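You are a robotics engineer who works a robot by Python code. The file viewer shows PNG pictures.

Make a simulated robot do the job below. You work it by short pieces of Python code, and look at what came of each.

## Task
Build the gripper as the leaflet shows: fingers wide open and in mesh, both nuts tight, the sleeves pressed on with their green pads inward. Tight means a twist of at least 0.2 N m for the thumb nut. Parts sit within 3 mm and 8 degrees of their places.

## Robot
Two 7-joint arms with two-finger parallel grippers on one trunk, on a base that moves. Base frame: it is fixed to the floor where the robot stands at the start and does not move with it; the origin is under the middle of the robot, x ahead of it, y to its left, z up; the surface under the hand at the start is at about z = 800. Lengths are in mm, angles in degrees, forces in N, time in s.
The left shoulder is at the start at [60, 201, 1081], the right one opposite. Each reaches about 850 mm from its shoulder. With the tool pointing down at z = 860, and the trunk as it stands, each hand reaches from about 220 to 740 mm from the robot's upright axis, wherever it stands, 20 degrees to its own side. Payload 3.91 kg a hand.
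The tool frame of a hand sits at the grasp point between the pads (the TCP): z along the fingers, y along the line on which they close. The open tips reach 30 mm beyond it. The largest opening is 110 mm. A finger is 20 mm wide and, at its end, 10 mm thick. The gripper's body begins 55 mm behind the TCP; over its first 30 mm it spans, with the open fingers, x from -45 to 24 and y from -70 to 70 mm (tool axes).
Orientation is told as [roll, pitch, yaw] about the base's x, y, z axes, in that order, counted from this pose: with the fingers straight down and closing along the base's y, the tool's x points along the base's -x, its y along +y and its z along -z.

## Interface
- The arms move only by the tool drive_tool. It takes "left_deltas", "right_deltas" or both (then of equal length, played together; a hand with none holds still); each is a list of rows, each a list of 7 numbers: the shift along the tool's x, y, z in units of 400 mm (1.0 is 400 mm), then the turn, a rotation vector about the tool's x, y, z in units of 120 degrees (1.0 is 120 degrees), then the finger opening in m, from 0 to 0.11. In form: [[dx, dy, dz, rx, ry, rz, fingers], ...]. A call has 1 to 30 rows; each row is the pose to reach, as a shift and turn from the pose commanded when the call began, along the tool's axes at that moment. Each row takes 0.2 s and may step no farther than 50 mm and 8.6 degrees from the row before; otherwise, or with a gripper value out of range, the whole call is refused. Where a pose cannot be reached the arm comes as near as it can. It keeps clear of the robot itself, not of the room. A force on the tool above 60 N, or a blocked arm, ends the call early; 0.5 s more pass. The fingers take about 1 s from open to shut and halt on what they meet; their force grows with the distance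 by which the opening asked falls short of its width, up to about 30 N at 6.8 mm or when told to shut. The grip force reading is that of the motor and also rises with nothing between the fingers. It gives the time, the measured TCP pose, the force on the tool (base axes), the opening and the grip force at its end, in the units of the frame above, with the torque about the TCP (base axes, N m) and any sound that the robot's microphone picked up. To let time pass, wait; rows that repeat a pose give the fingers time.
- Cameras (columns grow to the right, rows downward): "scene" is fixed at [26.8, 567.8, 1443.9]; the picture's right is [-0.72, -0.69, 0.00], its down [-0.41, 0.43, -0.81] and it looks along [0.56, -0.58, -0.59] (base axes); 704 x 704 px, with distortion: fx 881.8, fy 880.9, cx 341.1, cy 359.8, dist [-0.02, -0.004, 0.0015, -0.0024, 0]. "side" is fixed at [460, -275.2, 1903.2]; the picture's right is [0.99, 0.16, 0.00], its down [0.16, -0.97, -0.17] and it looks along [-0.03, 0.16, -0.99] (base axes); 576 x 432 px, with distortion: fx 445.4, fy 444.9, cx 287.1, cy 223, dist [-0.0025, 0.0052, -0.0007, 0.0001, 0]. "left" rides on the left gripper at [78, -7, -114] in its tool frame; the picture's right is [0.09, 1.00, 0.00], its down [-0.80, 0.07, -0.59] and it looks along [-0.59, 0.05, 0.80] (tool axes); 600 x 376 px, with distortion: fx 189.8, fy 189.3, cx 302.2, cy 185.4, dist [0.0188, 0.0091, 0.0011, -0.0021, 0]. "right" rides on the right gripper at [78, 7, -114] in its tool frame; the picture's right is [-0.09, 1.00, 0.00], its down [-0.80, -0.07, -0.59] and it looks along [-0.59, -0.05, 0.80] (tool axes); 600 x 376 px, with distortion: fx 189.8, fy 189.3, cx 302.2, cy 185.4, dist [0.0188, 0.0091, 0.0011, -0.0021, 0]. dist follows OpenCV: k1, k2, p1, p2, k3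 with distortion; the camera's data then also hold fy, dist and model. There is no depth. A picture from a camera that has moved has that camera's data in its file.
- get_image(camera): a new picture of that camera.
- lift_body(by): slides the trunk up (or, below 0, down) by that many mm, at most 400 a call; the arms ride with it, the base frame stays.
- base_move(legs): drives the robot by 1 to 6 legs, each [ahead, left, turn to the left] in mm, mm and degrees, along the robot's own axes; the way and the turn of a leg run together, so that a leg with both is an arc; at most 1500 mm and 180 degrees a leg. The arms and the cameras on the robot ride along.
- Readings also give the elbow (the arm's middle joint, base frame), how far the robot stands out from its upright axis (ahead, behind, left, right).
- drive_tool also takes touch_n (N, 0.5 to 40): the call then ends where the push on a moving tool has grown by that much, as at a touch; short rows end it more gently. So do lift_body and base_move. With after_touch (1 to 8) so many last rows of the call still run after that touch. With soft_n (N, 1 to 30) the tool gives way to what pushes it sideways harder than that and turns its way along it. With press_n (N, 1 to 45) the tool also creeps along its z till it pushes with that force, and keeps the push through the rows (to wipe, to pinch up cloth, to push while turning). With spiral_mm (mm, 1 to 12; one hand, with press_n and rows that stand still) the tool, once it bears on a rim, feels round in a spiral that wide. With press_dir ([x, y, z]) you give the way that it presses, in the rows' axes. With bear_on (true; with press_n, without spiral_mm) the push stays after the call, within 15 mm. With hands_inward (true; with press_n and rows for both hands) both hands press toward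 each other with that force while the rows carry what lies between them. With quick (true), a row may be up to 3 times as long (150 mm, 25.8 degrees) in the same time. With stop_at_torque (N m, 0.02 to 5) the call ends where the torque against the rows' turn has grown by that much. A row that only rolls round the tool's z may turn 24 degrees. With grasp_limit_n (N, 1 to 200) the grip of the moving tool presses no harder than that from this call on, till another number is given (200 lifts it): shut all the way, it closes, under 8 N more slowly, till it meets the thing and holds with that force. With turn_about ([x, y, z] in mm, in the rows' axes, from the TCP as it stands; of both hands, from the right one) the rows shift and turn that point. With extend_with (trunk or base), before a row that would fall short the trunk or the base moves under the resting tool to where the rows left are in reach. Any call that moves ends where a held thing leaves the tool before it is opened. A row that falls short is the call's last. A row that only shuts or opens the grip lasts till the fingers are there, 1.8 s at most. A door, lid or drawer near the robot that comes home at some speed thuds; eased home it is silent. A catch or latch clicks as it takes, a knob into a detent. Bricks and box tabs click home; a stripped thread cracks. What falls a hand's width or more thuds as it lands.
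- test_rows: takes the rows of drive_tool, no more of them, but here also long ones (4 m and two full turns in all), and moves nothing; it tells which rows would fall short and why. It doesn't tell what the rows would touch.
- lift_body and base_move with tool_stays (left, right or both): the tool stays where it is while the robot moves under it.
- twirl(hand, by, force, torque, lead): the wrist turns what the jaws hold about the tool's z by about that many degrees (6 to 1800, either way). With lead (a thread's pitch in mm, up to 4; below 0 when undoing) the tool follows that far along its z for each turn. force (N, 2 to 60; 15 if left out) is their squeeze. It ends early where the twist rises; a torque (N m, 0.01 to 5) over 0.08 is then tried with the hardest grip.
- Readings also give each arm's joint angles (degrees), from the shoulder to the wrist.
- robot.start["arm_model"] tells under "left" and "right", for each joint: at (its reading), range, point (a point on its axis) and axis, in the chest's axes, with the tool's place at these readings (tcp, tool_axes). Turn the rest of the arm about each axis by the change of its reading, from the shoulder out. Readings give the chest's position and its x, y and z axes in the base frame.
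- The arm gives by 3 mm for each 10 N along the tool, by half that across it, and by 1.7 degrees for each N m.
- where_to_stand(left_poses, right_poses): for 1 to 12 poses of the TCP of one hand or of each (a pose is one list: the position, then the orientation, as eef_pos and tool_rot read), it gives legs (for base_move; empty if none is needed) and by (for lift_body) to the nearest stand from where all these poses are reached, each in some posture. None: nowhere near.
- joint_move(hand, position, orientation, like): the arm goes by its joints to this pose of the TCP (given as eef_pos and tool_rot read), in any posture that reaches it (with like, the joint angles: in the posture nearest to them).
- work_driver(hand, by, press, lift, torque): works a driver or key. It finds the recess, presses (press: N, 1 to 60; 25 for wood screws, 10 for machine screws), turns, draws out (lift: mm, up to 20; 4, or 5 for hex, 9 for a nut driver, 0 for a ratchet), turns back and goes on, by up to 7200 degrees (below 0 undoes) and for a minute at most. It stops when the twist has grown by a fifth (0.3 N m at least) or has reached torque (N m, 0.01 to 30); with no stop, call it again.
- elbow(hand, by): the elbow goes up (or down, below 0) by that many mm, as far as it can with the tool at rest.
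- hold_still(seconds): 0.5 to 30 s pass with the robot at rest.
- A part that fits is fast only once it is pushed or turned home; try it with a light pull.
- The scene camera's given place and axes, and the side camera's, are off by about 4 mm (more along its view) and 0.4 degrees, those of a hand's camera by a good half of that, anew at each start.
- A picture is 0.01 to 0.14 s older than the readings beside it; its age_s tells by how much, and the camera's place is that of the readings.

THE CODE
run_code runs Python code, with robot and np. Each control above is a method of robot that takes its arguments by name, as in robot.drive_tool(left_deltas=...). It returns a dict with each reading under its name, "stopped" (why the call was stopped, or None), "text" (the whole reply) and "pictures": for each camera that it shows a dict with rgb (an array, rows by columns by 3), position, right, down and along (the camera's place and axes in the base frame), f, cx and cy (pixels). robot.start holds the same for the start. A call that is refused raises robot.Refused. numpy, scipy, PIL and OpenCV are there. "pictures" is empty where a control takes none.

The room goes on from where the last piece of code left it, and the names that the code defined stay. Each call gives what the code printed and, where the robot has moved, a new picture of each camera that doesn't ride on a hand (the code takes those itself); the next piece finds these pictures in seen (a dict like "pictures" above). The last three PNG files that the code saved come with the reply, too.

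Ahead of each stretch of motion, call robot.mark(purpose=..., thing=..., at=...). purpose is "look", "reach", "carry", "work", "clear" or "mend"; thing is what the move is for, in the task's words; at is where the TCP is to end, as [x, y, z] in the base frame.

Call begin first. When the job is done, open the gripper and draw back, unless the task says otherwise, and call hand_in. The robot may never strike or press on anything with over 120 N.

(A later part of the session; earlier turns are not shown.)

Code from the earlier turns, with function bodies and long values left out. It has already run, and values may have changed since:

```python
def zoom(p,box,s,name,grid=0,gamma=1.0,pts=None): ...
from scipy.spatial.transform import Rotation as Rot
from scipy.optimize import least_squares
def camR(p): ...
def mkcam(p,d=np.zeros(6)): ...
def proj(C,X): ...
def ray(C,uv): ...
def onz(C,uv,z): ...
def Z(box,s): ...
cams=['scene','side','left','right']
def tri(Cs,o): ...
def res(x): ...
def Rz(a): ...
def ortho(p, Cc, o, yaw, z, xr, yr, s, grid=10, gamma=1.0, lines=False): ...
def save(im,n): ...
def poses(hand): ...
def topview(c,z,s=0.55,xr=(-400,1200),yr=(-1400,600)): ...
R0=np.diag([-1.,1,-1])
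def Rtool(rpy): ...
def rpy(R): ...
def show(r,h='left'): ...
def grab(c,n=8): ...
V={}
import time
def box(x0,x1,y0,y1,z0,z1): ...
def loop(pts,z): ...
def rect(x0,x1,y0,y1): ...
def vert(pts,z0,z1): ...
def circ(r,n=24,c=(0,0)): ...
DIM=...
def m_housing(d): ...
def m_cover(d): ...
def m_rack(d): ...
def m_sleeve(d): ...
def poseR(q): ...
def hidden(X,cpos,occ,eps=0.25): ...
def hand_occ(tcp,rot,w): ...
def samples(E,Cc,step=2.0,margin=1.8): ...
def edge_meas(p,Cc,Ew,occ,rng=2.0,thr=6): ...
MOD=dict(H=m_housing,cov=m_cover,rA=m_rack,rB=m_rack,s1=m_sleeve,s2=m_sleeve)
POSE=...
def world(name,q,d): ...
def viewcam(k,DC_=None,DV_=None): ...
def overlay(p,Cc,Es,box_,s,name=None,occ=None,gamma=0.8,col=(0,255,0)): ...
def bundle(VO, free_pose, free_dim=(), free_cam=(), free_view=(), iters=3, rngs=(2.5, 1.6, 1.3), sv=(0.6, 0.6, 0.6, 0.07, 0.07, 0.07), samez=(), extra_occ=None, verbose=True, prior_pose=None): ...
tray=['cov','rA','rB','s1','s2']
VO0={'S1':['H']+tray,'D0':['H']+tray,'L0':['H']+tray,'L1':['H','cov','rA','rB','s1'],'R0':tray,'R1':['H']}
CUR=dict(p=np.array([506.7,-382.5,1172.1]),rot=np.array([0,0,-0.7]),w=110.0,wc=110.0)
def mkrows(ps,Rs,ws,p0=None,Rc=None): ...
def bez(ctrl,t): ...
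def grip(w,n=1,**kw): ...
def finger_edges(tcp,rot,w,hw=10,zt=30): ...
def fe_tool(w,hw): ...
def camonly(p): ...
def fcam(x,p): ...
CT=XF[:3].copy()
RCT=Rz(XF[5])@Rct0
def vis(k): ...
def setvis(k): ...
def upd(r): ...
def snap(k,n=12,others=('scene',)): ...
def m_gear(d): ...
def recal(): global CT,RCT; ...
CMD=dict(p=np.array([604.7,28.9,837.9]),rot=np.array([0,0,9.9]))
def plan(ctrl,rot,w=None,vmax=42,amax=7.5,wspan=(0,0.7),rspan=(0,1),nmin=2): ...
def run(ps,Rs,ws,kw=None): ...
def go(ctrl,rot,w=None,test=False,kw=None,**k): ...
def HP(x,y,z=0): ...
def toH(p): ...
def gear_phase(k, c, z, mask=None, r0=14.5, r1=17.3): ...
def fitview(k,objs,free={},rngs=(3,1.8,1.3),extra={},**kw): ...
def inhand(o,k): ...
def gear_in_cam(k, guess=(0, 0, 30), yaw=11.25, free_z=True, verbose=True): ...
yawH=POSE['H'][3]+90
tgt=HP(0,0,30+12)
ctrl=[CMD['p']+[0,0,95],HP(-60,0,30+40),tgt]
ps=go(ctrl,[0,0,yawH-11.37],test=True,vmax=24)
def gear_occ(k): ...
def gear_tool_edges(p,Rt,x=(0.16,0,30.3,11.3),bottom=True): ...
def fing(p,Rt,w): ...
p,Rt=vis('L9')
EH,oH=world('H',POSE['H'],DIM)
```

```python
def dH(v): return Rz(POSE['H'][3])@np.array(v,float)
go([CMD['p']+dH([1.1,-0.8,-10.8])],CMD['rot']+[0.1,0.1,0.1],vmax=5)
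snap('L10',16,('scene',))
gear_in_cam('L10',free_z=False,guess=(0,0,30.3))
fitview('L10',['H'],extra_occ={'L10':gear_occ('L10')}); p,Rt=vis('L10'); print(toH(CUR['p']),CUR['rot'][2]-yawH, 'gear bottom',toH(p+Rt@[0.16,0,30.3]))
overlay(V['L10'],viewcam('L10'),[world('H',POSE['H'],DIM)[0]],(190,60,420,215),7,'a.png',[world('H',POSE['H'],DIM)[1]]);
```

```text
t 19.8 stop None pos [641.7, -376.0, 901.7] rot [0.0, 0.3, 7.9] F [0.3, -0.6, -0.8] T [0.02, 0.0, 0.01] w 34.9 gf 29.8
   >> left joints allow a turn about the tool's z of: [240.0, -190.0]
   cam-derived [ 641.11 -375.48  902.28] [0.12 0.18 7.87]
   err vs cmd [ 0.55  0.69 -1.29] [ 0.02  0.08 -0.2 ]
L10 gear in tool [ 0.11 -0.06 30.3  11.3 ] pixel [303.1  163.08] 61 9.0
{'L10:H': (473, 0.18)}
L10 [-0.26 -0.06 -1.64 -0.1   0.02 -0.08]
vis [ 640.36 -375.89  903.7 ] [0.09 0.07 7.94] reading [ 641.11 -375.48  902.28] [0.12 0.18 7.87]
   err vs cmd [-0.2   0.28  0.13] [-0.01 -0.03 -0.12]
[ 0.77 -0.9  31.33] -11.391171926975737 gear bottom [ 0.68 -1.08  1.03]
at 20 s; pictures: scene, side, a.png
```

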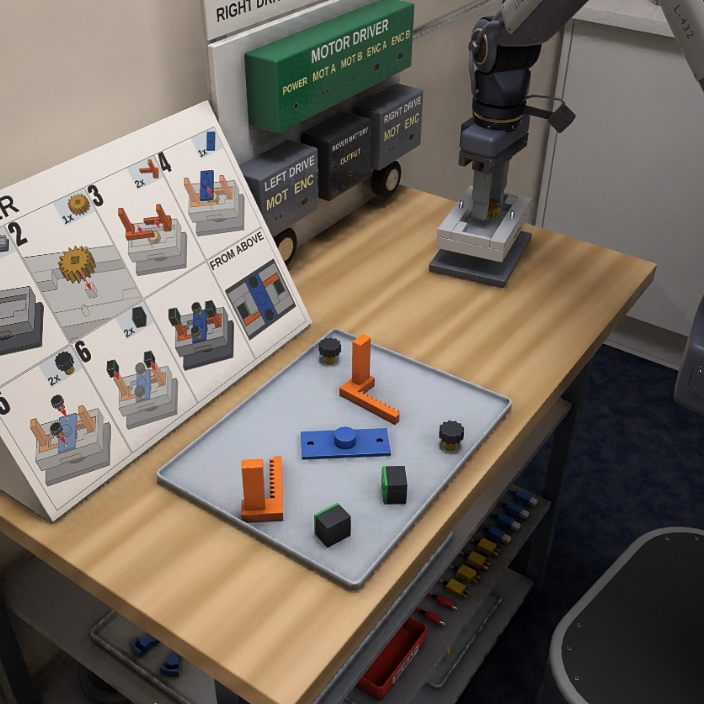

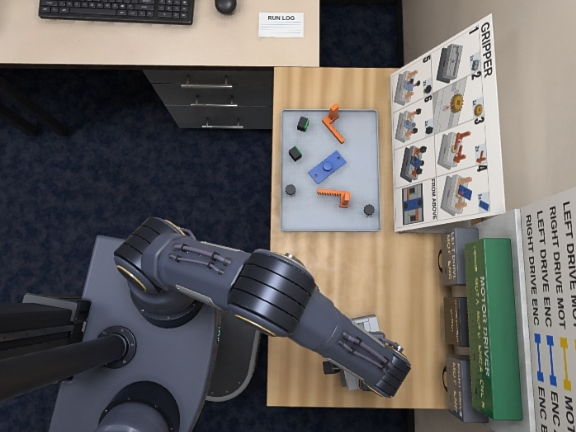

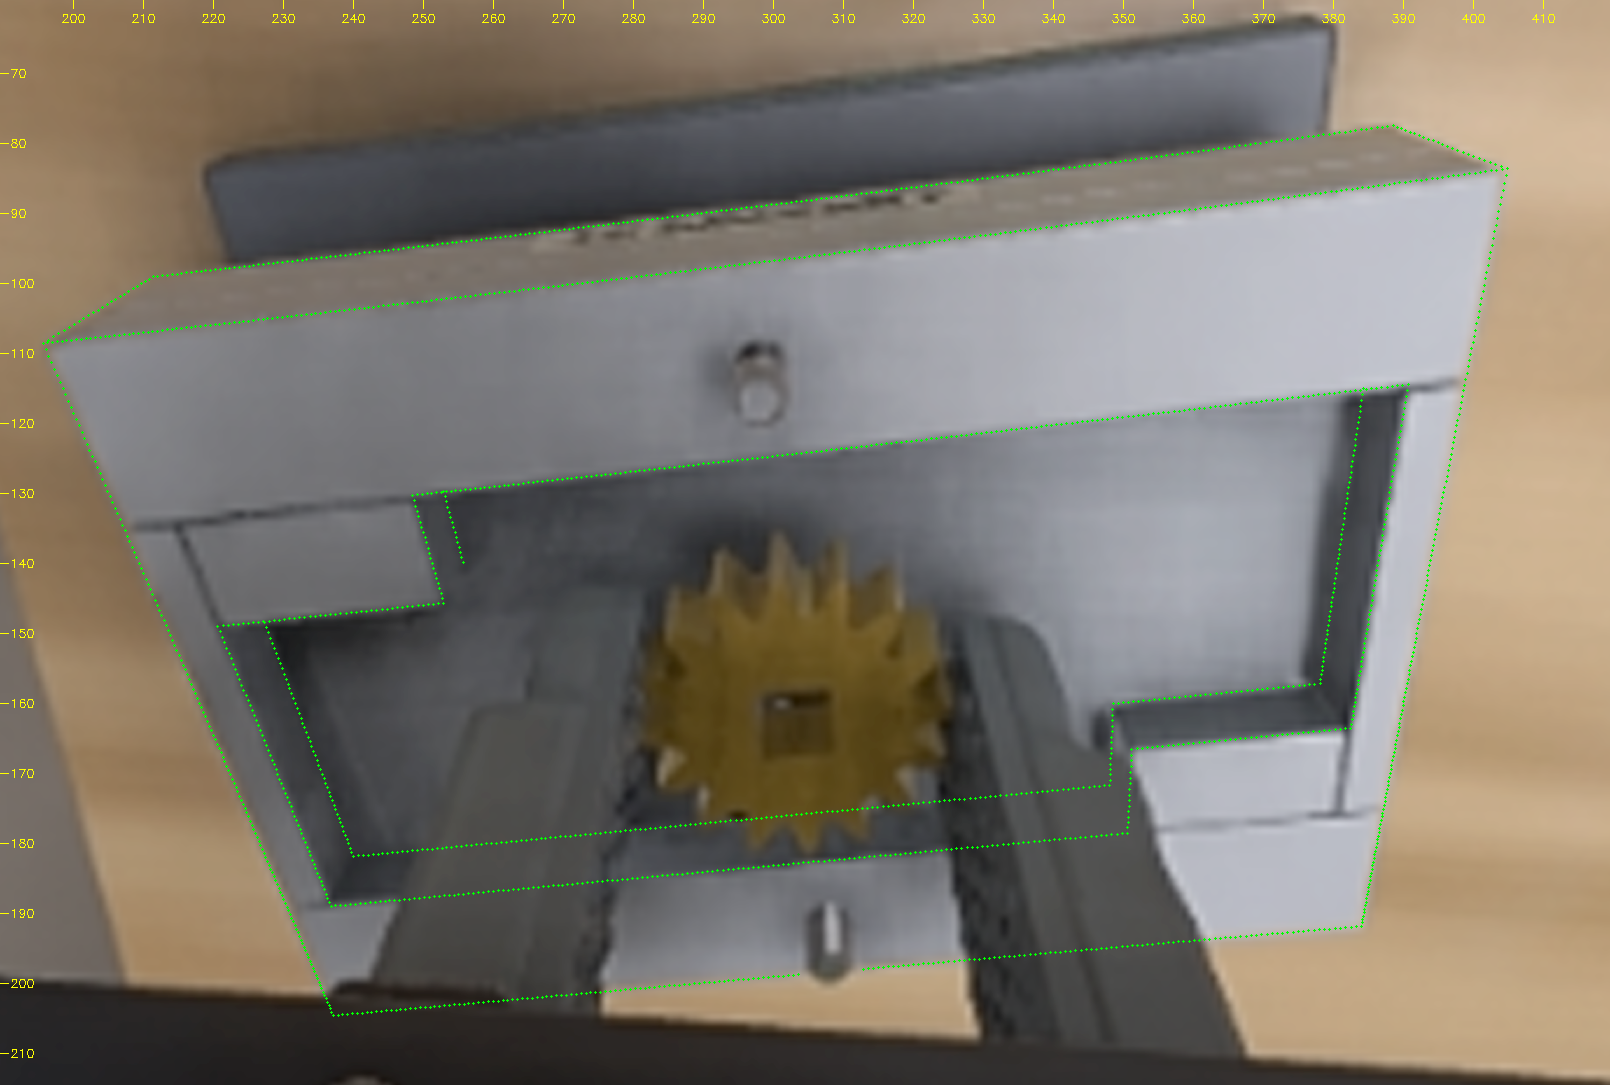

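```python
def line(pts,rot=None,w=None,kw=None):
    rot=CMD['rot'] if rot is None else rot; w=CUR['wc'] if w is None else w
    n=len(pts); Rs=[Rtool(CMD['rot']+(np.array(rot)-CMD['rot'])*min(1,(i+1)/min(n,2))) for i in range(n)]
    return run(np.array(pts,float),Rs,[w]*n,kw)
b=CMD['p']+dH([-0.8,0.85,0])
line([b+[0,0,-0.3],b+[0,0,-0.8]]+[b+[0,0,-z] for z in np.arange(2,14.1,1.5)],rot=CMD['rot']+[0,0,0.1],kw=dict(touch_n=5))
snap('L11',16,('scene',))
gear_in_cam('L11',free_z=False,guess=(0,0,30.3))
fitview('L11',['H'],extra_occ={'L11':gear_occ('L11')}); p,Rt=vis('L11'); print(toH(CUR['p']),CUR['rot'][2]-yawH, 'gear bottom',toH(p+Rt@[0.16,0,30.3]))
overlay(V['L11'],viewcam('L11'),[world('H',POSE['H'],DIM)[0]],(190,60,420,215),7,'a.png',[world('H',POSE['H'],DIM)[1]]);
```

```text
t 22.1 stop None pos [639.8, -374.2, 889.0] rot [0.0, 0.3, 7.9] F [-0.8, 0.3, 3.4] T [-0.05, -0.04, -0.02] w 34.9 gf 29.8
   >> left joints allow a turn about the tool's z of: [240.0, -190.0]
   cam-derived [ 641.73 -374.53  889.92] [0.13 0.23 7.82]
   err vs cmd [0.63 0.6  0.35] [ 0.03  0.13 -0.34]
L11 gear in tool [ 0.07 -0.05 30.3  11.36] pixel [303.1  163.12] 64 16.0
{'L11:H': (505, 0.15)}
L11 [-0.06 -0.07 -2.02 -0.05  0.03  0.01]
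vis [ 640.61 -374.78  891.57] [0.16 0.18 7.84] reading [ 641.73 -374.53  889.92] [0.13 0.23 7.82]
   err vs cmd [-0.49  0.35  2.  ] [ 0.06  0.08 -0.32]
[-0.2 -0.3 19.2] -11.49490858479567 gear bottom [ -0.33  -0.53 -11.1 ]
at 22 s; pictures: scene, side, a.png
```

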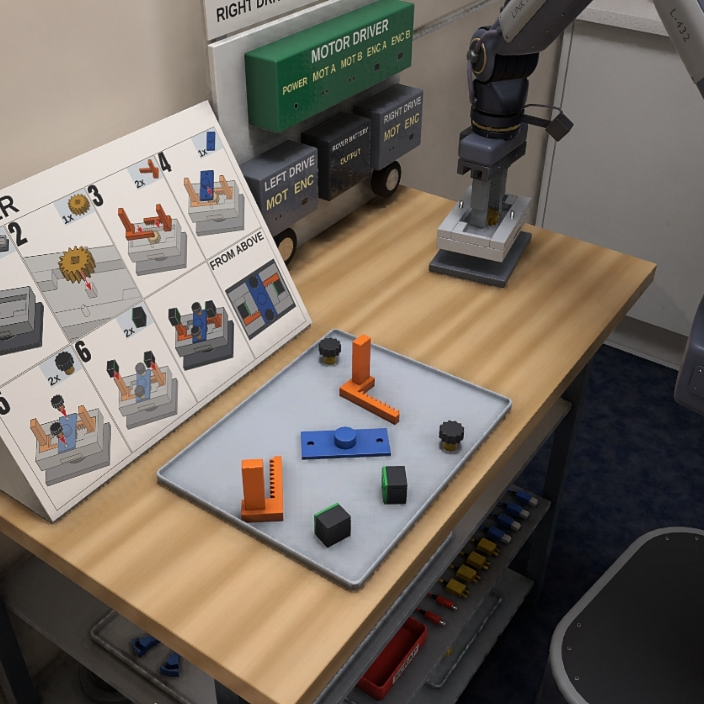

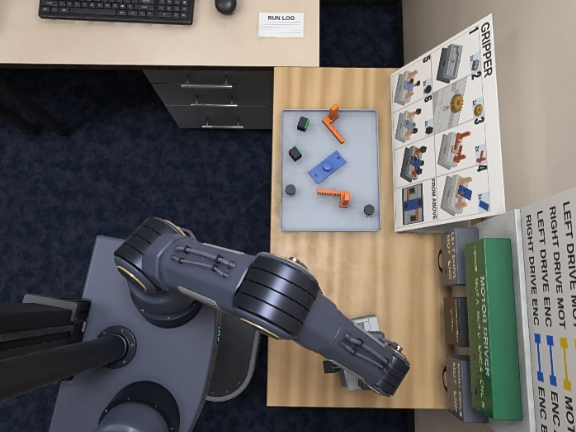

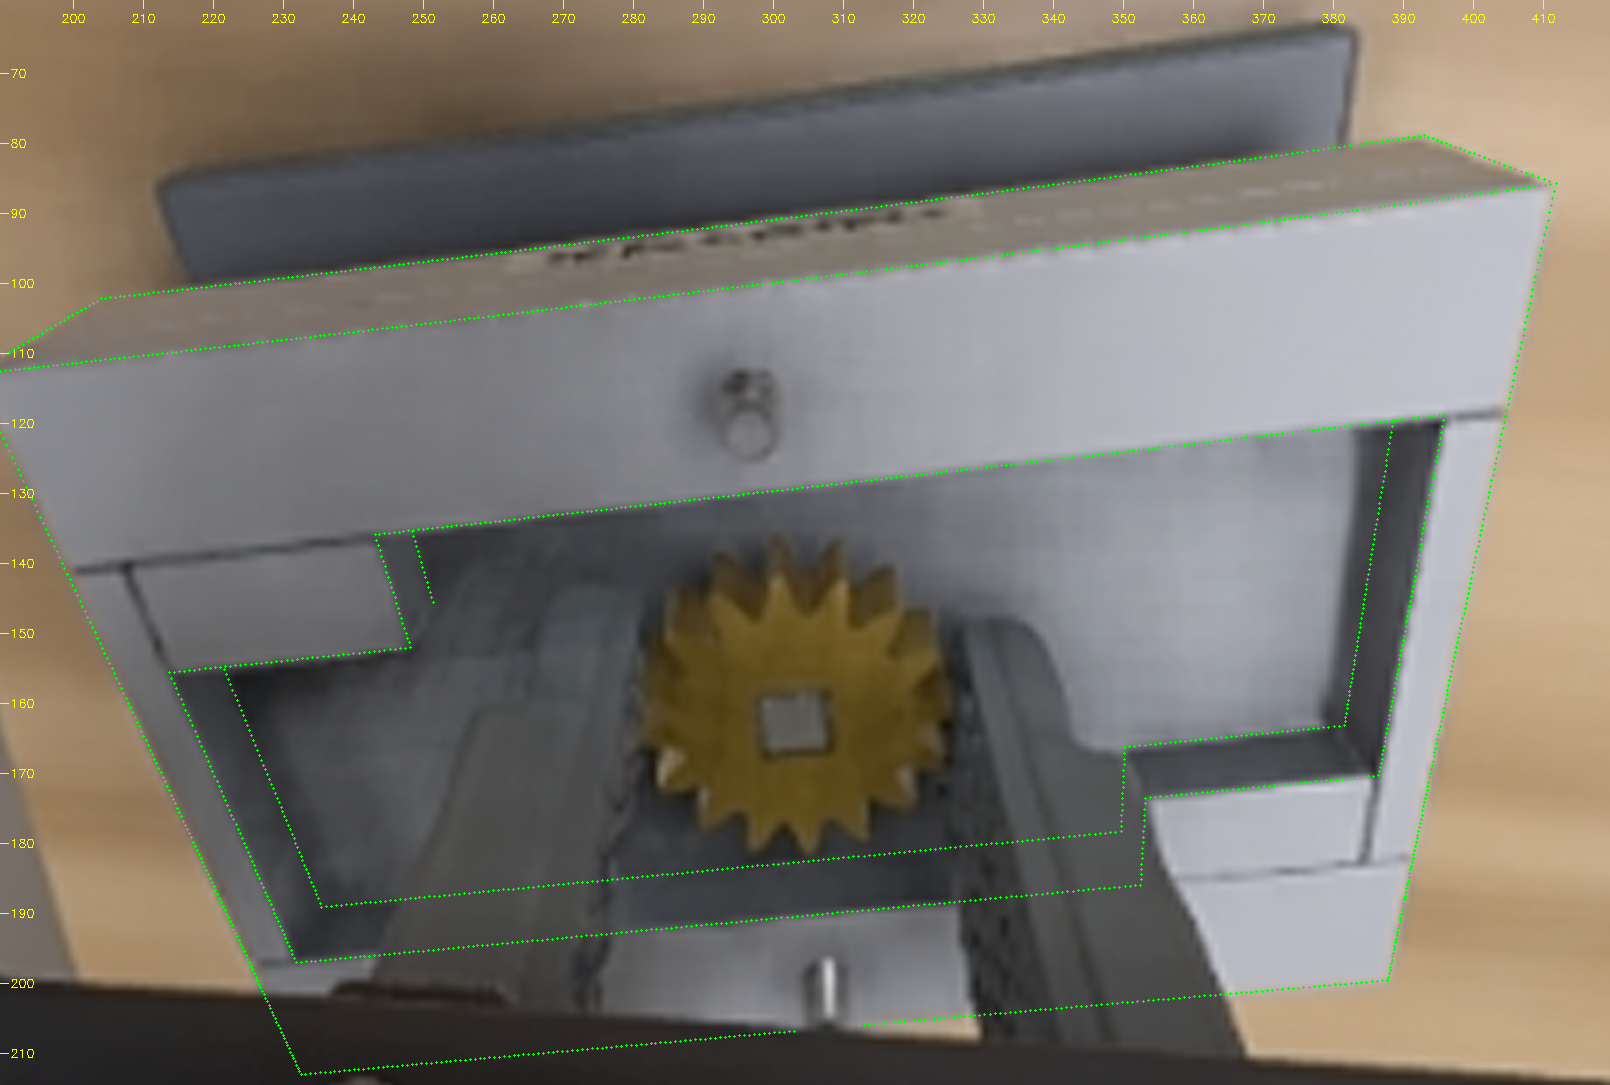

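```python
robot.mark(purpose='clear',thing='gear',at=[641,-375,925])
b=CMD['p'].copy(); Rr=Rtool(CMD['rot'])
run([b+[0,0,1.2]]*2,[Rr]*2,[43,43])
print('width',CUR['w'])
snap('L12',12,('scene',))
zoom(V['L12'],(250,120,360,200),12,'a.png',10,0.7);
```

```text
t 22.9 stop None pos [640.2, -374.3, 887.9] rot [0.0, 0.3, 7.9] F [-1.0, 0.0, 0.5] T [-0.01, 0.03, -0.02] w 42.7 gf 0.1
   >> left joints allow a turn about the tool's z of: [240.0, -190.0]
   cam-derived [ 641.43 -375.31  891.04] [0.05 0.28 7.89]
   err vs cmd [ 0.33 -0.18  0.27] [-0.05  0.18 -0.28]
width 42.7
at 23 s; pictures: scene, side, a.png
```

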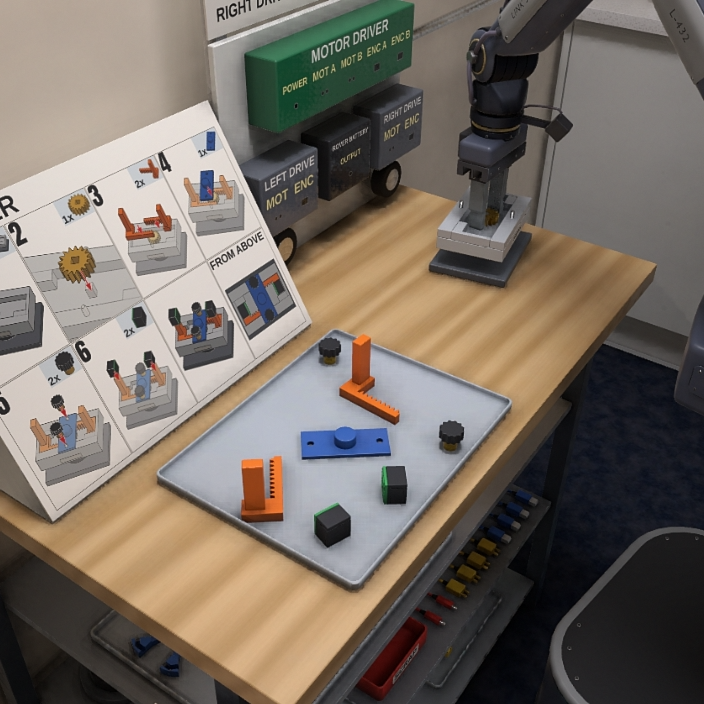

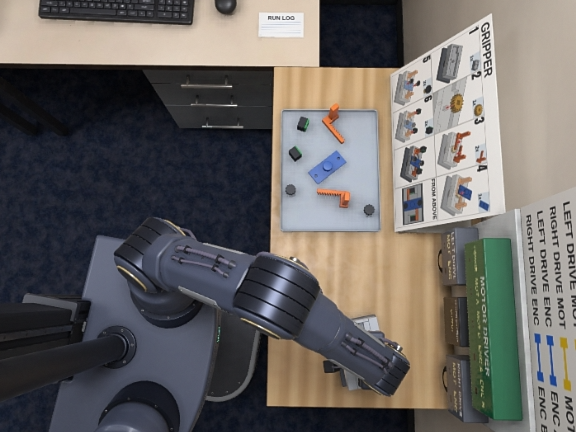

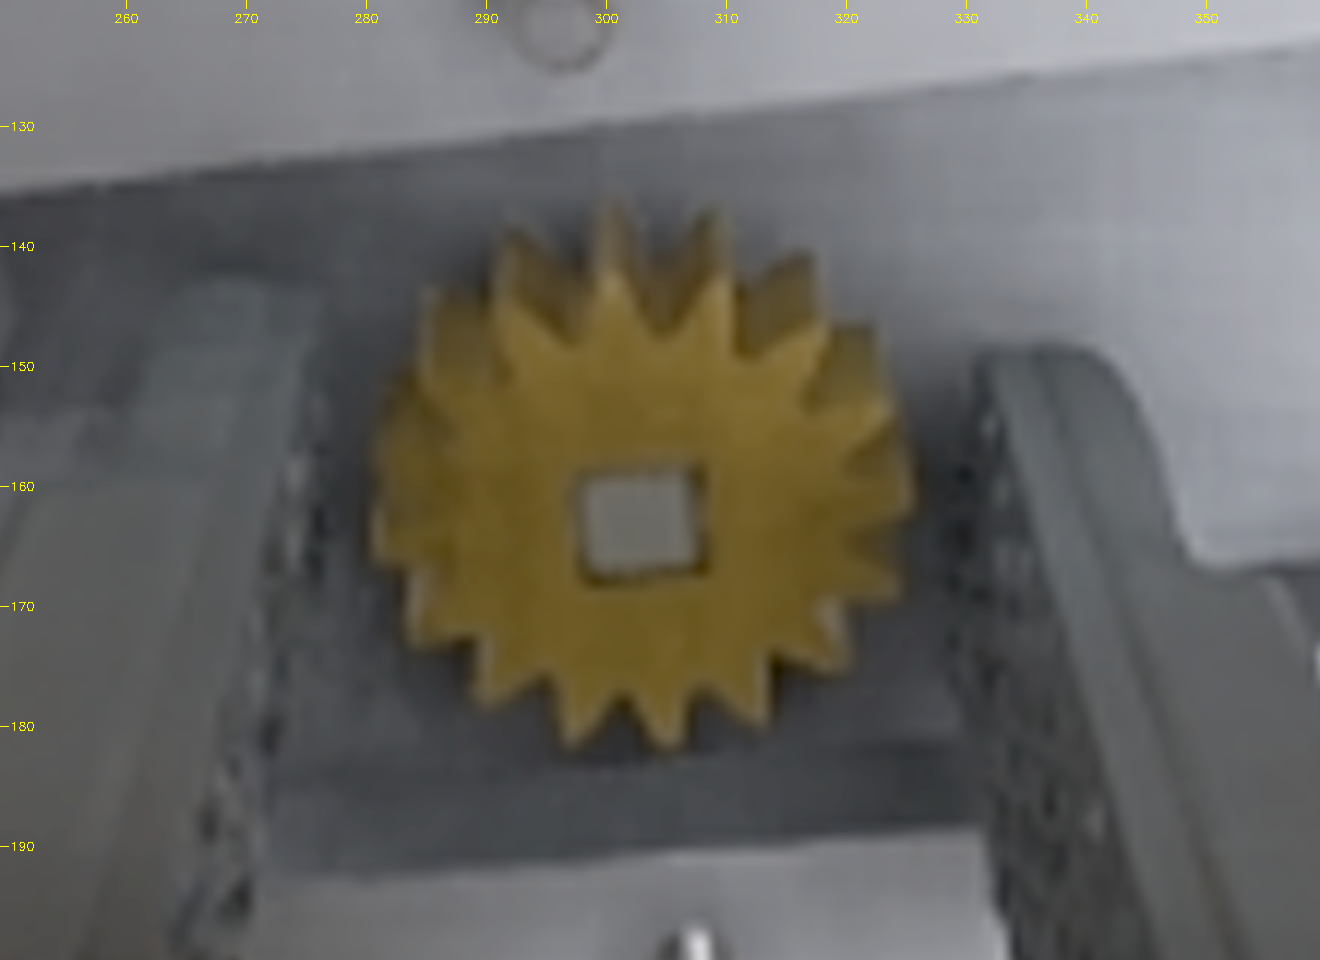

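```python
def rounded(pts,rad):
    pts=[np.array(p,float) for p in pts]; out=[pts[0]]
    for i in range(1,len(pts)-1):
        a,b,c=pts[i-1],pts[i],pts[i+1]; r1,r2=rad[i-1]
        u=(a-b)/np.linalg.norm(a-b); v=(c-b)/np.linalg.norm(c-b)
        out+=list(bez([b+u*r1,b,b+v*r2],np.linspace(0,1,40)))
    out.append(pts[-1]); return np.array(out)
def timed(B,rot,w=None,vmax=42,amax=7.5,wspan=(0,0.7),rspan=(0,1),acc=13,v0=8,v1=4,endslow=None):
    # rows along the dense path B with bounded speed change; turn and opening follow the way made
    w=CUR['wc'] if w is None else w
    sl=np.r_[0,np.cumsum(np.linalg.norm(np.diff(B,axis=0),axis=1))]; L=sl[-1]
    s=np.linspace(0,L,1500); r0=CMD['rot'].copy(); r1=np.array(rot,float)
    fr=lambda s: (lambda x: 0.75*x+0.25*(3*x*x-2*x**3))(np.clip((s/L-rspan[0])/(rspan[1]-rspan[0]),0,1))
    dr=np.gradient(fr(s),s)*np.linalg.norm(r1-r0)
    v=np.minimum(vmax,amax/np.maximum(dr,1e-6)); v[0]=min(v[0],v0); v[-1]=min(v[-1],v1)
    if endslow: v[s>L-endslow[0]]=np.minimum(v[s>L-endslow[0]],endslow[1])
    ds=s[1]
    for i in range(1,len(s)): v[i]=min(v[i],np.sqrt(v[i-1]**2+2*acc*ds))
    for i in range(len(s)-2,-1,-1): v[i]=min(v[i],np.sqrt(v[i+1]**2+2*0.7*acc*ds))
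    T=np.r_[0,np.cumsum(2*ds/(v[1:]+v[:-1]))]; n=int(np.ceil(T[-1])); sk=np.interp(np.arange(1,n+1)/n*T[-1],T,s)
    ps=np.stack([np.interp(sk,sl,B[:,i]) for i in range(3)],1); Rs=[Rtool(r0+(r1-r0)*a) for a in fr(sk)]
    ws=CUR['wc']+(w-CUR['wc'])*np.clip((sk/L-wspan[0])/(wspan[1]-wspan[0]),0,1)
    return ps,Rs,ws
def hop(end,z0,z1,rot,w=None,rad=((25,60),(60,25)),test=False,kw=None,**k):
    a=CMD['p']; end=np.array(end,float)
    B=rounded([a,[a[0],a[1],z0],[end[0],end[1],z1],end],rad)
    ps,Rs,ws=timed(B,rot,w,**k); assert len(ps)<=30,len(ps)
    if test:
        print(len(ps),robot.test_rows(left_deltas=mkrows(ps,Rs,ws,CMD['p'],Rtool(CMD['rot'])))['text']); return np.c_[ps,[rpy(R)[2] for R in Rs],ws]
    return run(ps,Rs,ws,kw)
q=POSE['rA']; end=[q[0],q[1],q[2]+52]
args=dict(z0=945,z1=945,rot=[0,0,q[3]],w=43,rad=((30,50),(70,32)),rspan=(0.12,0.75))
print(hop(end,test=True,**args))
robot.mark(purpose='reach',thing='first finger (rack)',at=[557,-25,856])
hop(end,**args)
snap('L13',12,('scene',))
fitview('L13',['rA','cov']); inhand('rA','L13')
overlay(V['L13'],viewcam('L13'),[world(o,POSE[o],DIM)[0] for o in ['rA','cov']],(150,0,500,215),5,'a.png',[world('rA',POSE['rA'],DIM)[1]]);
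```

```text
15 every row is in reach
[[ 641.1  -375.14  904.06    8.16   43.  ]
 [ 640.35 -371.99  928.32    8.16   43.  ]
 [ 633.12 -341.87  944.1     7.95   43.  ]
 [ 623.91 -303.46  945.      7.4    43.  ]
 [ 614.69 -265.01  945.      6.78   43.  ]
 [ 605.47 -226.57  945.      6.11   43.  ]
 [ 596.25 -188.13  945.      5.44   43.  ]
 [ 587.03 -149.69  945.      4.79   43.  ]
 [ 577.81 -111.24  945.      4.2    43.  ]
 [ 568.59  -72.82  944.16    3.69   43.  ]
 [ 559.95  -36.77  934.1     3.68   43.  ]
 [ 557.11  -24.95  906.54    3.68   43.  ]
 [ 557.11  -24.95  882.62    3.68   43.  ]
 [ 557.11  -24.95  866.76    3.68   43.  ]
 [ 557.11  -24.95  858.96    3.68   43.  ]]
t 26.5 stop None pos [556.8, -23.1, 858.7] rot [0.0, 0.3, 3.4] F [-0.3, 0.0, 0.0] T [0.0, 0.02, 0.0] w 42.7 gf 0.0
   >> left joints allow a turn about the tool's z of: [180.0, -250.0]
   cam-derived [556.93 -24.53 859.22] [-0.    0.21  3.65]
   err vs cmd [-0.18  0.41  0.26] [-0.    0.21 -0.03]
{'L13:rA': (124, 0.21), 'L13:cov': (87, 0.05)}
L13 [ 0.48  0.58 -0.24  0.01  0.03  0.01]
vis [557.15 -23.94 859.74] [0.03 0.23 3.66] reading [556.93 -24.53 859.22] [-0.    0.21  3.65]
   err vs cmd [0.04 1.   0.78] [ 0.03  0.23 -0.02]
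rA in tool [-0.11 -1.02 52.77] yaw rel 0.015910214591322358
at 26 s; pictures: scene, side, a.png
```

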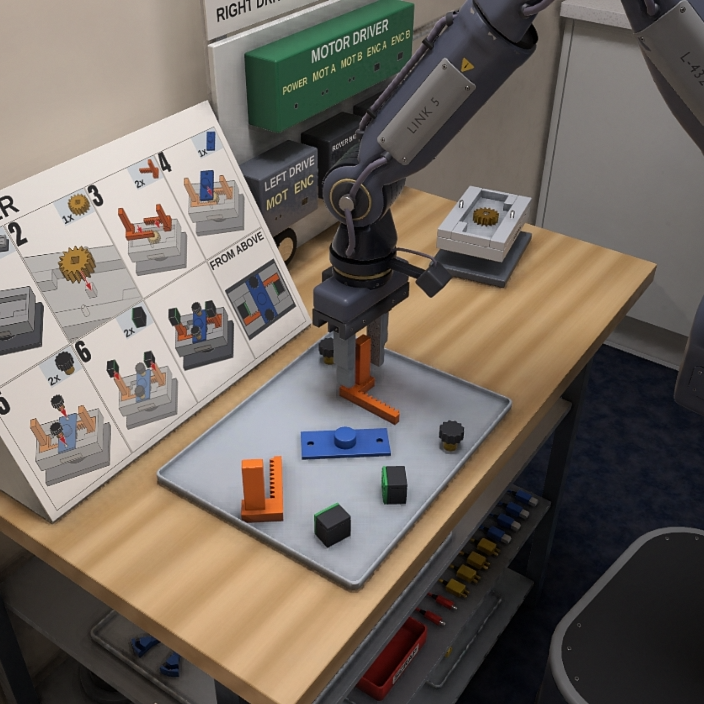

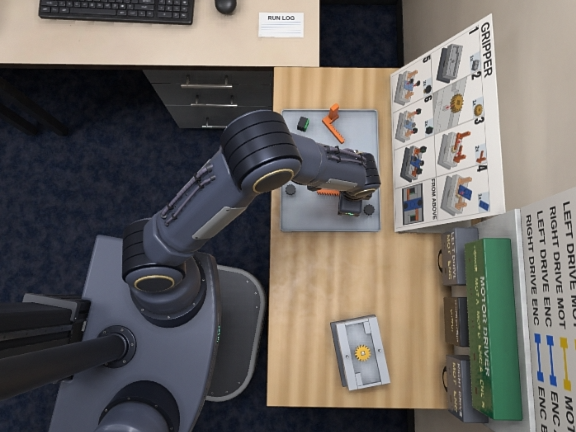

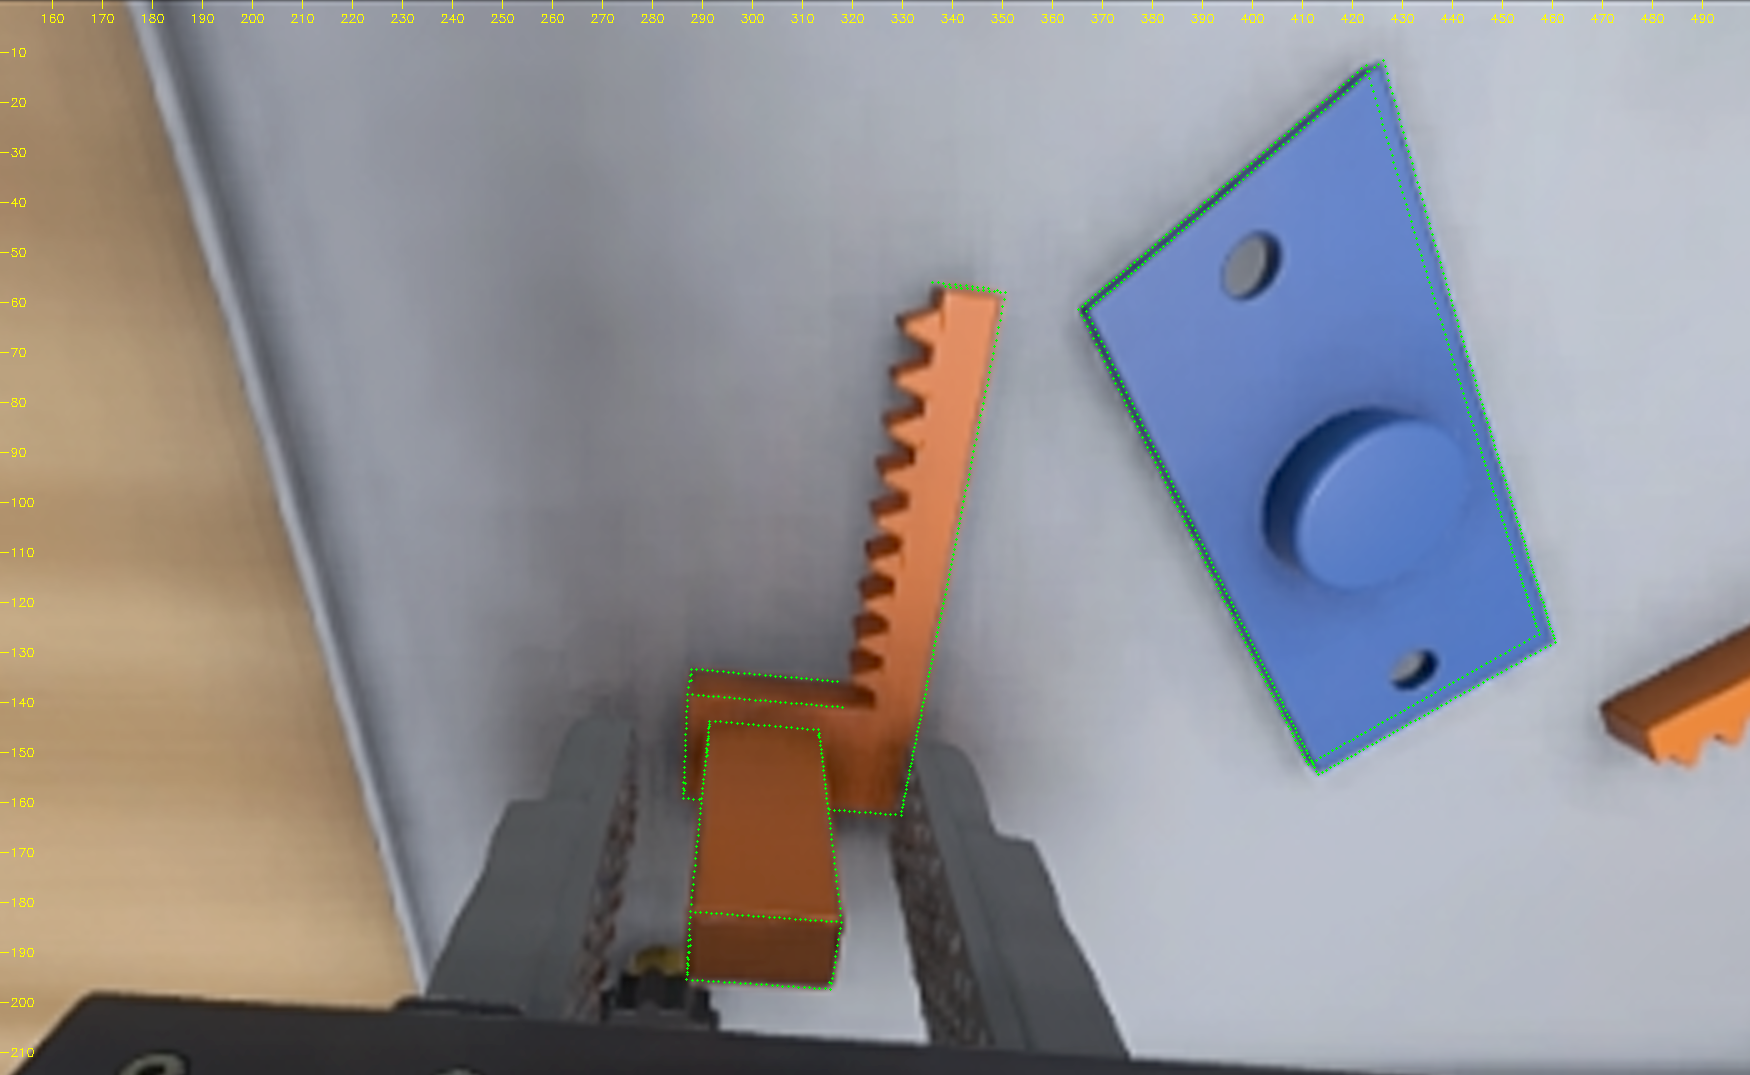

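```python
DIM.update(t0=15.0,tp=6.283,tw0=2.2,tw1=0.6,ty=14.0,rr=18.6)
def m_rack(d):
    o=[(-d['rl'],d['rr']),(-d['rl'],d['rb']),(d['rx'],d['rb']),(d['rx'],-d['rf']),(-d['rx'],-d['rf']),(-d['rx'],13)]
    p=rect(-d['px'],d['px'],-d['py'],d['py'])
    E=loop(o,d['rh'])[:-1]+loop(o,0)[:-1]+vert(o[1:5],0,d['rh'])+loop(p,d['ph'])+vert(p,d['rh'],d['ph'])+loop(p,d['rh'])
    for k in range(9):
        x=-d['t0']-k*d['tp']
        for sg in (1,-1): E.append(((x+sg*d['tw0'],18.6,d['rh']),(x+sg*d['tw1'],14.0,d['rh'])))
    return np.array(E,float),[box(-d['rx'],d['rx'],-d['rf'],d['rb'],0,d['rh']),box(-d['rl'],-d['rx'],15,d['rb'],0,d['rh']),box(-d['px'],d['px'],-d['py'],d['py'],d['rh'],d['ph'])]
MOD['rA']=MOD['rB']=m_rack
POSE['g1']=POSE['g'].copy(); MOD['g1']=m_gear
for k in ['L5','L5sc']: VO0[k]=[('g1' if o=='g' else o) for o in VO0[k]]
POSE['g']=np.r_[HP(0,0,-12),19.2]
VO0.update(L6=['H','g1'],L9=['H'],L10=['H'],L12=['H','g'],L13=['rA','cov','rB'],L13sc=['H','g'])
EO={k:gear_occ(k) for k in ['L9','L10']}
t0=time.time()
fp={o:range(4) for o in POSE}
M=bundle(VO0,fp,['hL','hW','pL','pW','bx','by','hH','pD','rb','rf','rx','rl','rh','px','py','ph','t0','tw0','tw1','cL','cW','cT','gt'],cams,['L0','L1','L2','L3','L5','L6','L9','L10','L12','L13','R0','R1'],iters=2,rngs=(1.6,1.3),samez=tray+['g0'],sv=(0.8,0.8,0.8,0.08,0.08,0.08),extra_occ=EO); print(time.time()-t0)
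recal(); print('gear',toH(POSE['g']),POSE['g'][3]-POSE['H'][3]-90)
save(ortho(V['L13'],viewcam('L13'),POSE['rA'],POSE['rA'][3],POSE['rA'][2]+DIM['rh'],(-75,15),(-20,32),18,5,0.8),'a.png')
```

```text
{'S1:H': (288, 0.1), 'S1:cov': (130, 0.13), 'S1:rA': (160, 0.08), 'S1:rB': (125, 0.17), 'S1:s1': (57, 0.11), 'S1:s2': (67, 0.08), 'S1:g0': (11, 0.07), 'D0:H': (92, 0.11), 'D0:cov': (23, 0.05), 'D0:rA': (23, 0.19), 'D0:rB': (21, 0.06), 'D0:s1': (20, 0.11), 'D0:s2': (16, 0.1), 'L0:H': (88, 0.06), 'L0:cov': (22, 0.05), 'L0:rA': (20, 0.09), 'L0:rB': (14, 0.09), 'L0:s1': (20, 0.06), 'L0:s2': (21, 0.07), 'L1:H': (200, 0.08), 'L1:cov': (27, 0.07), 'L1:rA': (61, 0.06), 'L1:rB': (110, 0.1), 'L1:s1': (57, 0.08), 'R0:cov': (28, 0.04), 'R0:rA': (63, 0.13), 'R0:rB': (141, 0.12), 'R0:s1': (52, 0.11), 'R0:s2': (35, 0.16), 'R1:H': (376, 0.1), 'L2:cov': (63, 0.07), 'L2:rA': (116, 0.36), 'L2:rB': (322, 0.08), 'L2:g0': (37, 0.07), 'L3:cov': (223, 0.12), 'L3:rA': (217, 0.16), 'L3:rB': (246, 0.04), 'L3:g0': (68, 0.04), 'L5:H': (595, 0.1), 'L5:g1': (8, 0.25), 'L5sc:g1': (4, 0.18), 'L6:H': (494, 0.18), 'L6:g1': (60, 0.06), 'L9:H': (463, 0.16), 'L10:H': (473, 0.18), 'L12:H': (502, 0.17), 'L12:g': (43, 0.08), 'L13:rA': (160, 0.15), 'L13:cov': (87, 0.05), 'L13:rB': (223, 0.05), 'L13sc:H': (289, 0.09)}
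H [ 641.48 -374.77  871.87  -70.65] sd [1.27 1.17 1.4  0.08]
cov [502.95  58.89 806.71 -42.54] sd [1.22 1.15 1.42 0.1 ]
rA [557.14 -24.63 806.71   3.8 ] sd [1.22 1.14 1.42 0.14]
rB [496.53 192.29 806.72 137.65] sd [1.24 1.18 1.42 0.1 ]
s1 [ 416.75   77.11  806.71 -133.63] sd [1.21 1.15 1.42 0.73]
s2 [423.73 158.95 806.72 168.72] sd [1.23 1.17 1.42 0.81]
g [ 641.35 -374.71  860.     19.27] sd [1.84 1.24 2.78 0.46]
g0 [604.34  27.94 806.71  20.65] sd [1.25 1.15 1.42 0.28]
g1 [ 630.02 -228.78  802.56   28.5 ] sd [1.28 1.18 1.55 0.5 ]
{'hL': 72.85, 'hW': 46.79, 'pL': 66.97, 'pW': 27.38, 'bx': 40.15, 'by': 14.49, 'hH': 29.5, 'pD': 11.68, 'rb': 26.63, 'rf': 13.51, 'rx': 9.98, 'rl': 69.97, 'rh': 11.63, 'px': 5.57, 'py': 9.47, 'ph': 68.96, 't0': 15.06, 'tw0': 2.14, 'tw1': 0.43, 'cL': 46.7, 'cW': 19.79, 'cT': 4.43, 'gt': 11.7}
scene [-0.52  0.95 -2.26 -0.61  0.18 -0.14] sd [1.58 1.5  1.73 0.05 0.07 0.07]
side [-0.8   1.55  0.08 -0.17 -0.24  0.03] sd [2.55 2.5  1.7  0.13 0.14 0.08]
left [-1.24  1.05  0.45 -0.3   0.22  0.08] sd [1.15 1.19 1.41 0.05 0.05 0.06]
right [ 0.86 -0.52 -0.59  0.05  0.08  0.  ] sd [1.28 1.37 1.61 0.11 0.11 0.09]
L0 [-0.81 -0.05  0.19 -0.   -0.05 -0.06]
L1 [-0.4  -0.52  0.62  0.01 -0.11 -0.01]
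L2 [ 1.3  -0.33  0.24  0.02  0.01  0.08]
L3 [-0.26  0.58  0.39  0.03  0.03 -0.02]
L5 [-0.3   0.14  0.46 -0.02  0.05 -0.05]
L6 [-0.68  0.22 -0.8   0.05  0.12  0.02]
L9 [ 0.21  0.23 -1.26 -0.04  0.    0.04]
L10 [-0.45  0.   -0.67 -0.07  0.01 -0.06]
L12 [ 0.58 -0.6   0.88 -0.03  0.01  0.05]
L13 [ 0.61  0.49 -0.01  0.01 -0.04  0.02]
R0 [ 0.39 -0.09 -0.59 -0.01  0.06  0.01]
R1 [-0.25  0.01  0.53  0.02 -0.05 -0.01]
106.40336394309998
CT [  75.09   -7.99 -111.92]
gear [ -0.1   -0.1  -11.87] -0.07752545302868441
at 26 s; pictures: a.png
```

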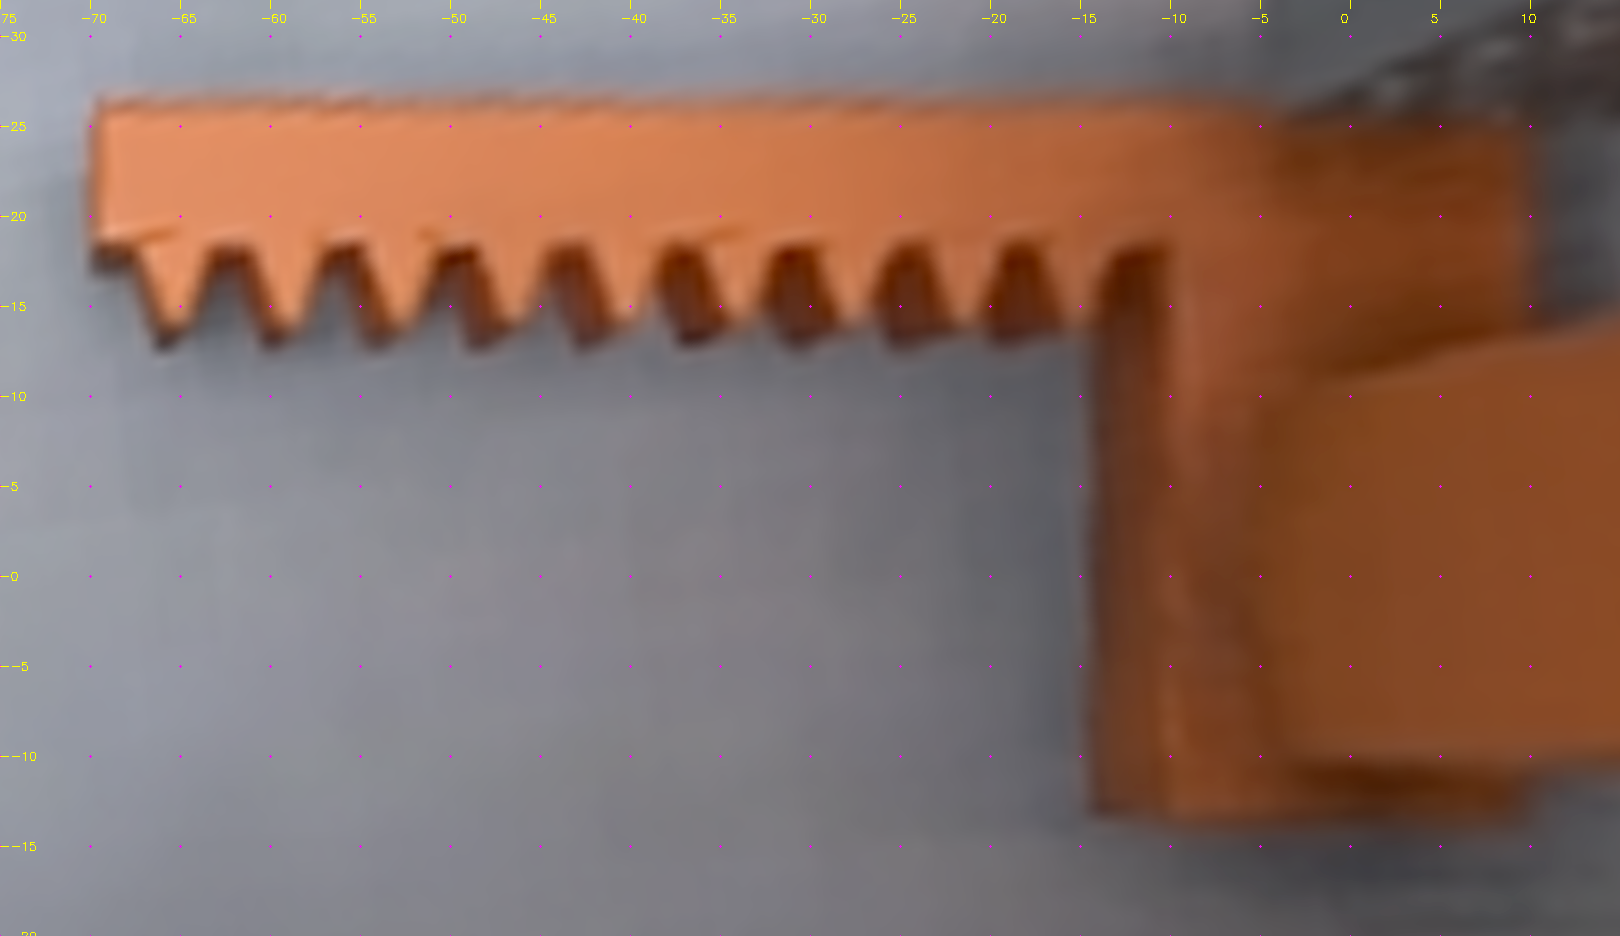

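```python
setvis('L13'); print(CUR['p']-CMD['p'])
grip(0)
snap('L14',12,())
def obj_in_tool(k,model,x0,free=(0,1,2,3),occ_extra=None,rngs=(2.5,1.6,1.3),verbose=True,prior=(5,5,5,5,2,2)):
    # x: origin in tool axes, yaw relative to the tool, tilts
    Cc=camonly(V[k]); Cc['c']=CT; Cc['R']=RCT; E0,B=model(DIM)
    x=np.zeros(6); x[:len(x0)]=x0; xi=x.copy(); free=list(free)
    ho=hand_occ([0,0,0],[0,0,0],V[k]['w']); ho=(np.eye(3),np.zeros(3),ho[2])
    def Rr(x): return R0@poseR(x)
    for rng in rngs:
        idx,ts,m,n,w=edge_meas(V[k],Cc,E0@Rr(x).T+x[:3],[(Rr(x),x[:3],B),ho],rng,5)
        X0=E0[idx,0]*(1-ts[:,None])+E0[idx,1]*ts[:,None]
        def rs(y):
            z=x.copy(); z[free]=y; return np.r_[((proj(Cc,X0@Rr(z).T+z[:3])-m)*n).sum(1)*w/0.25,((z-xi)/np.array(prior))[free]]
        s=least_squares(rs,x[free],loss='cauchy'); x[free]=s.x
    if verbose: print(k,'in tool',x,'sd',np.sqrt(np.diag(np.linalg.inv(s.jac.T@s.jac))),len(idx),round(s.cost,1))
    return x
def place(x,k):
    p,Rt=vis(k); R=Rt@R0@poseR(x); e=Rot.from_matrix(R).as_euler('xyz',degrees=True); return np.r_[p+Rt@x[:3],e[2],e[0],e[1]]
obj_in_tool('L13',m_rack,[0,-1,52.7,0]); xA=obj_in_tool('L14',m_rack,[0,0,52.7,0]); obj_in_tool('L14',m_rack,[0,0,52.7,0],range(6))
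yawR=POSE['H'][3]
end=HP(55.9,0,52.7+17)
args=dict(z0=975,z1=965,rot=[0,0,yawR],rad=((70,60),(60,20)),rspan=(0.12,0.88),vmax=36)
ps=hop(end,test=True,**args); print(np.c_[ps,[toH(p) for p in ps]])
```

```text
vis [557.08 -23.85 859.85] [-0.02  0.22  3.61] reading [556.93 -24.53 859.22] [-0.    0.21  3.65]
[-0.03  1.1   0.89]
t 28.3 stop None pos [556.3, -23.3, 859.1] rot [-0.3, 0.0, 3.7] F [-0.6, 0.7, 0.7] T [0.01, -0.02, -0.03] w 19.4 gf 29.6
   >> left joints allow a turn about the tool's z of: [190.0, -250.0]
   cam-derived [556.6  -23.43 861.74] [-0.13  0.07  3.68]
L13 in tool [-0.31 -0.63 53.75  0.26  0.    0.  ] sd [0.06 0.06 0.17 0.08] 169 26.5
L14 in tool [-0.4   0.05 53.45  0.37  0.    0.  ] sd [0.07 0.12 0.2  0.12] 118 13.9
L14 in tool [-0.41 -0.02 53.47  0.36 -0.55  0.05] sd [0.07 0.17 0.28 0.13 0.77 0.17] 118 13.4
17 every row is in reach
[[ 557.11  -24.95  873.26    3.68    0.   -358.02   36.31    1.39]
 [ 557.11  -24.95  900.31    3.68    0.   -358.02   36.31   28.44]
 [ 558.03  -28.56  935.44    1.54    0.   -354.3    35.98   63.57]
 [ 562.86  -47.43  964.43   -4.25    0.   -334.9    34.28   92.55]
 [ 571.25  -80.28  973.58  -10.73    0.   -301.12   31.32  101.71]
 [ 580.08 -114.82  972.77  -17.72    0.   -265.62   28.2   100.9 ]
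 [ 588.9  -149.34  971.91  -25.06    0.   -230.12   25.09  100.04]
 [ 597.61 -183.42  971.06  -32.49    0.   -195.08   22.01   99.19]
 [ 606.3  -217.41  970.22  -39.92    0.   -160.13   18.95   98.35]
 [ 615.1  -251.86  969.36  -47.31    0.   -124.71   15.84   97.49]
 [ 623.93 -286.39  968.51  -54.41    0.    -89.2    12.73   96.63]
 [ 632.76 -320.93  967.65  -61.04    0.    -53.69    9.61   95.78]
 [ 641.58 -355.46  966.79  -67.04    0.    -18.19    6.5    94.92]
 [ 650.06 -388.65  965.3   -70.65    0.     15.94    3.5    93.43]
 [ 656.43 -413.55  960.15  -70.65    0.     41.54    1.26   88.28]
 [ 659.75 -426.54  949.86  -70.65    0.     54.9     0.09   77.99]
 [ 660.   -427.52  941.57  -70.65    0.     55.9    -0.     69.7 ]]
at 28 s; pictures: scene, side
```

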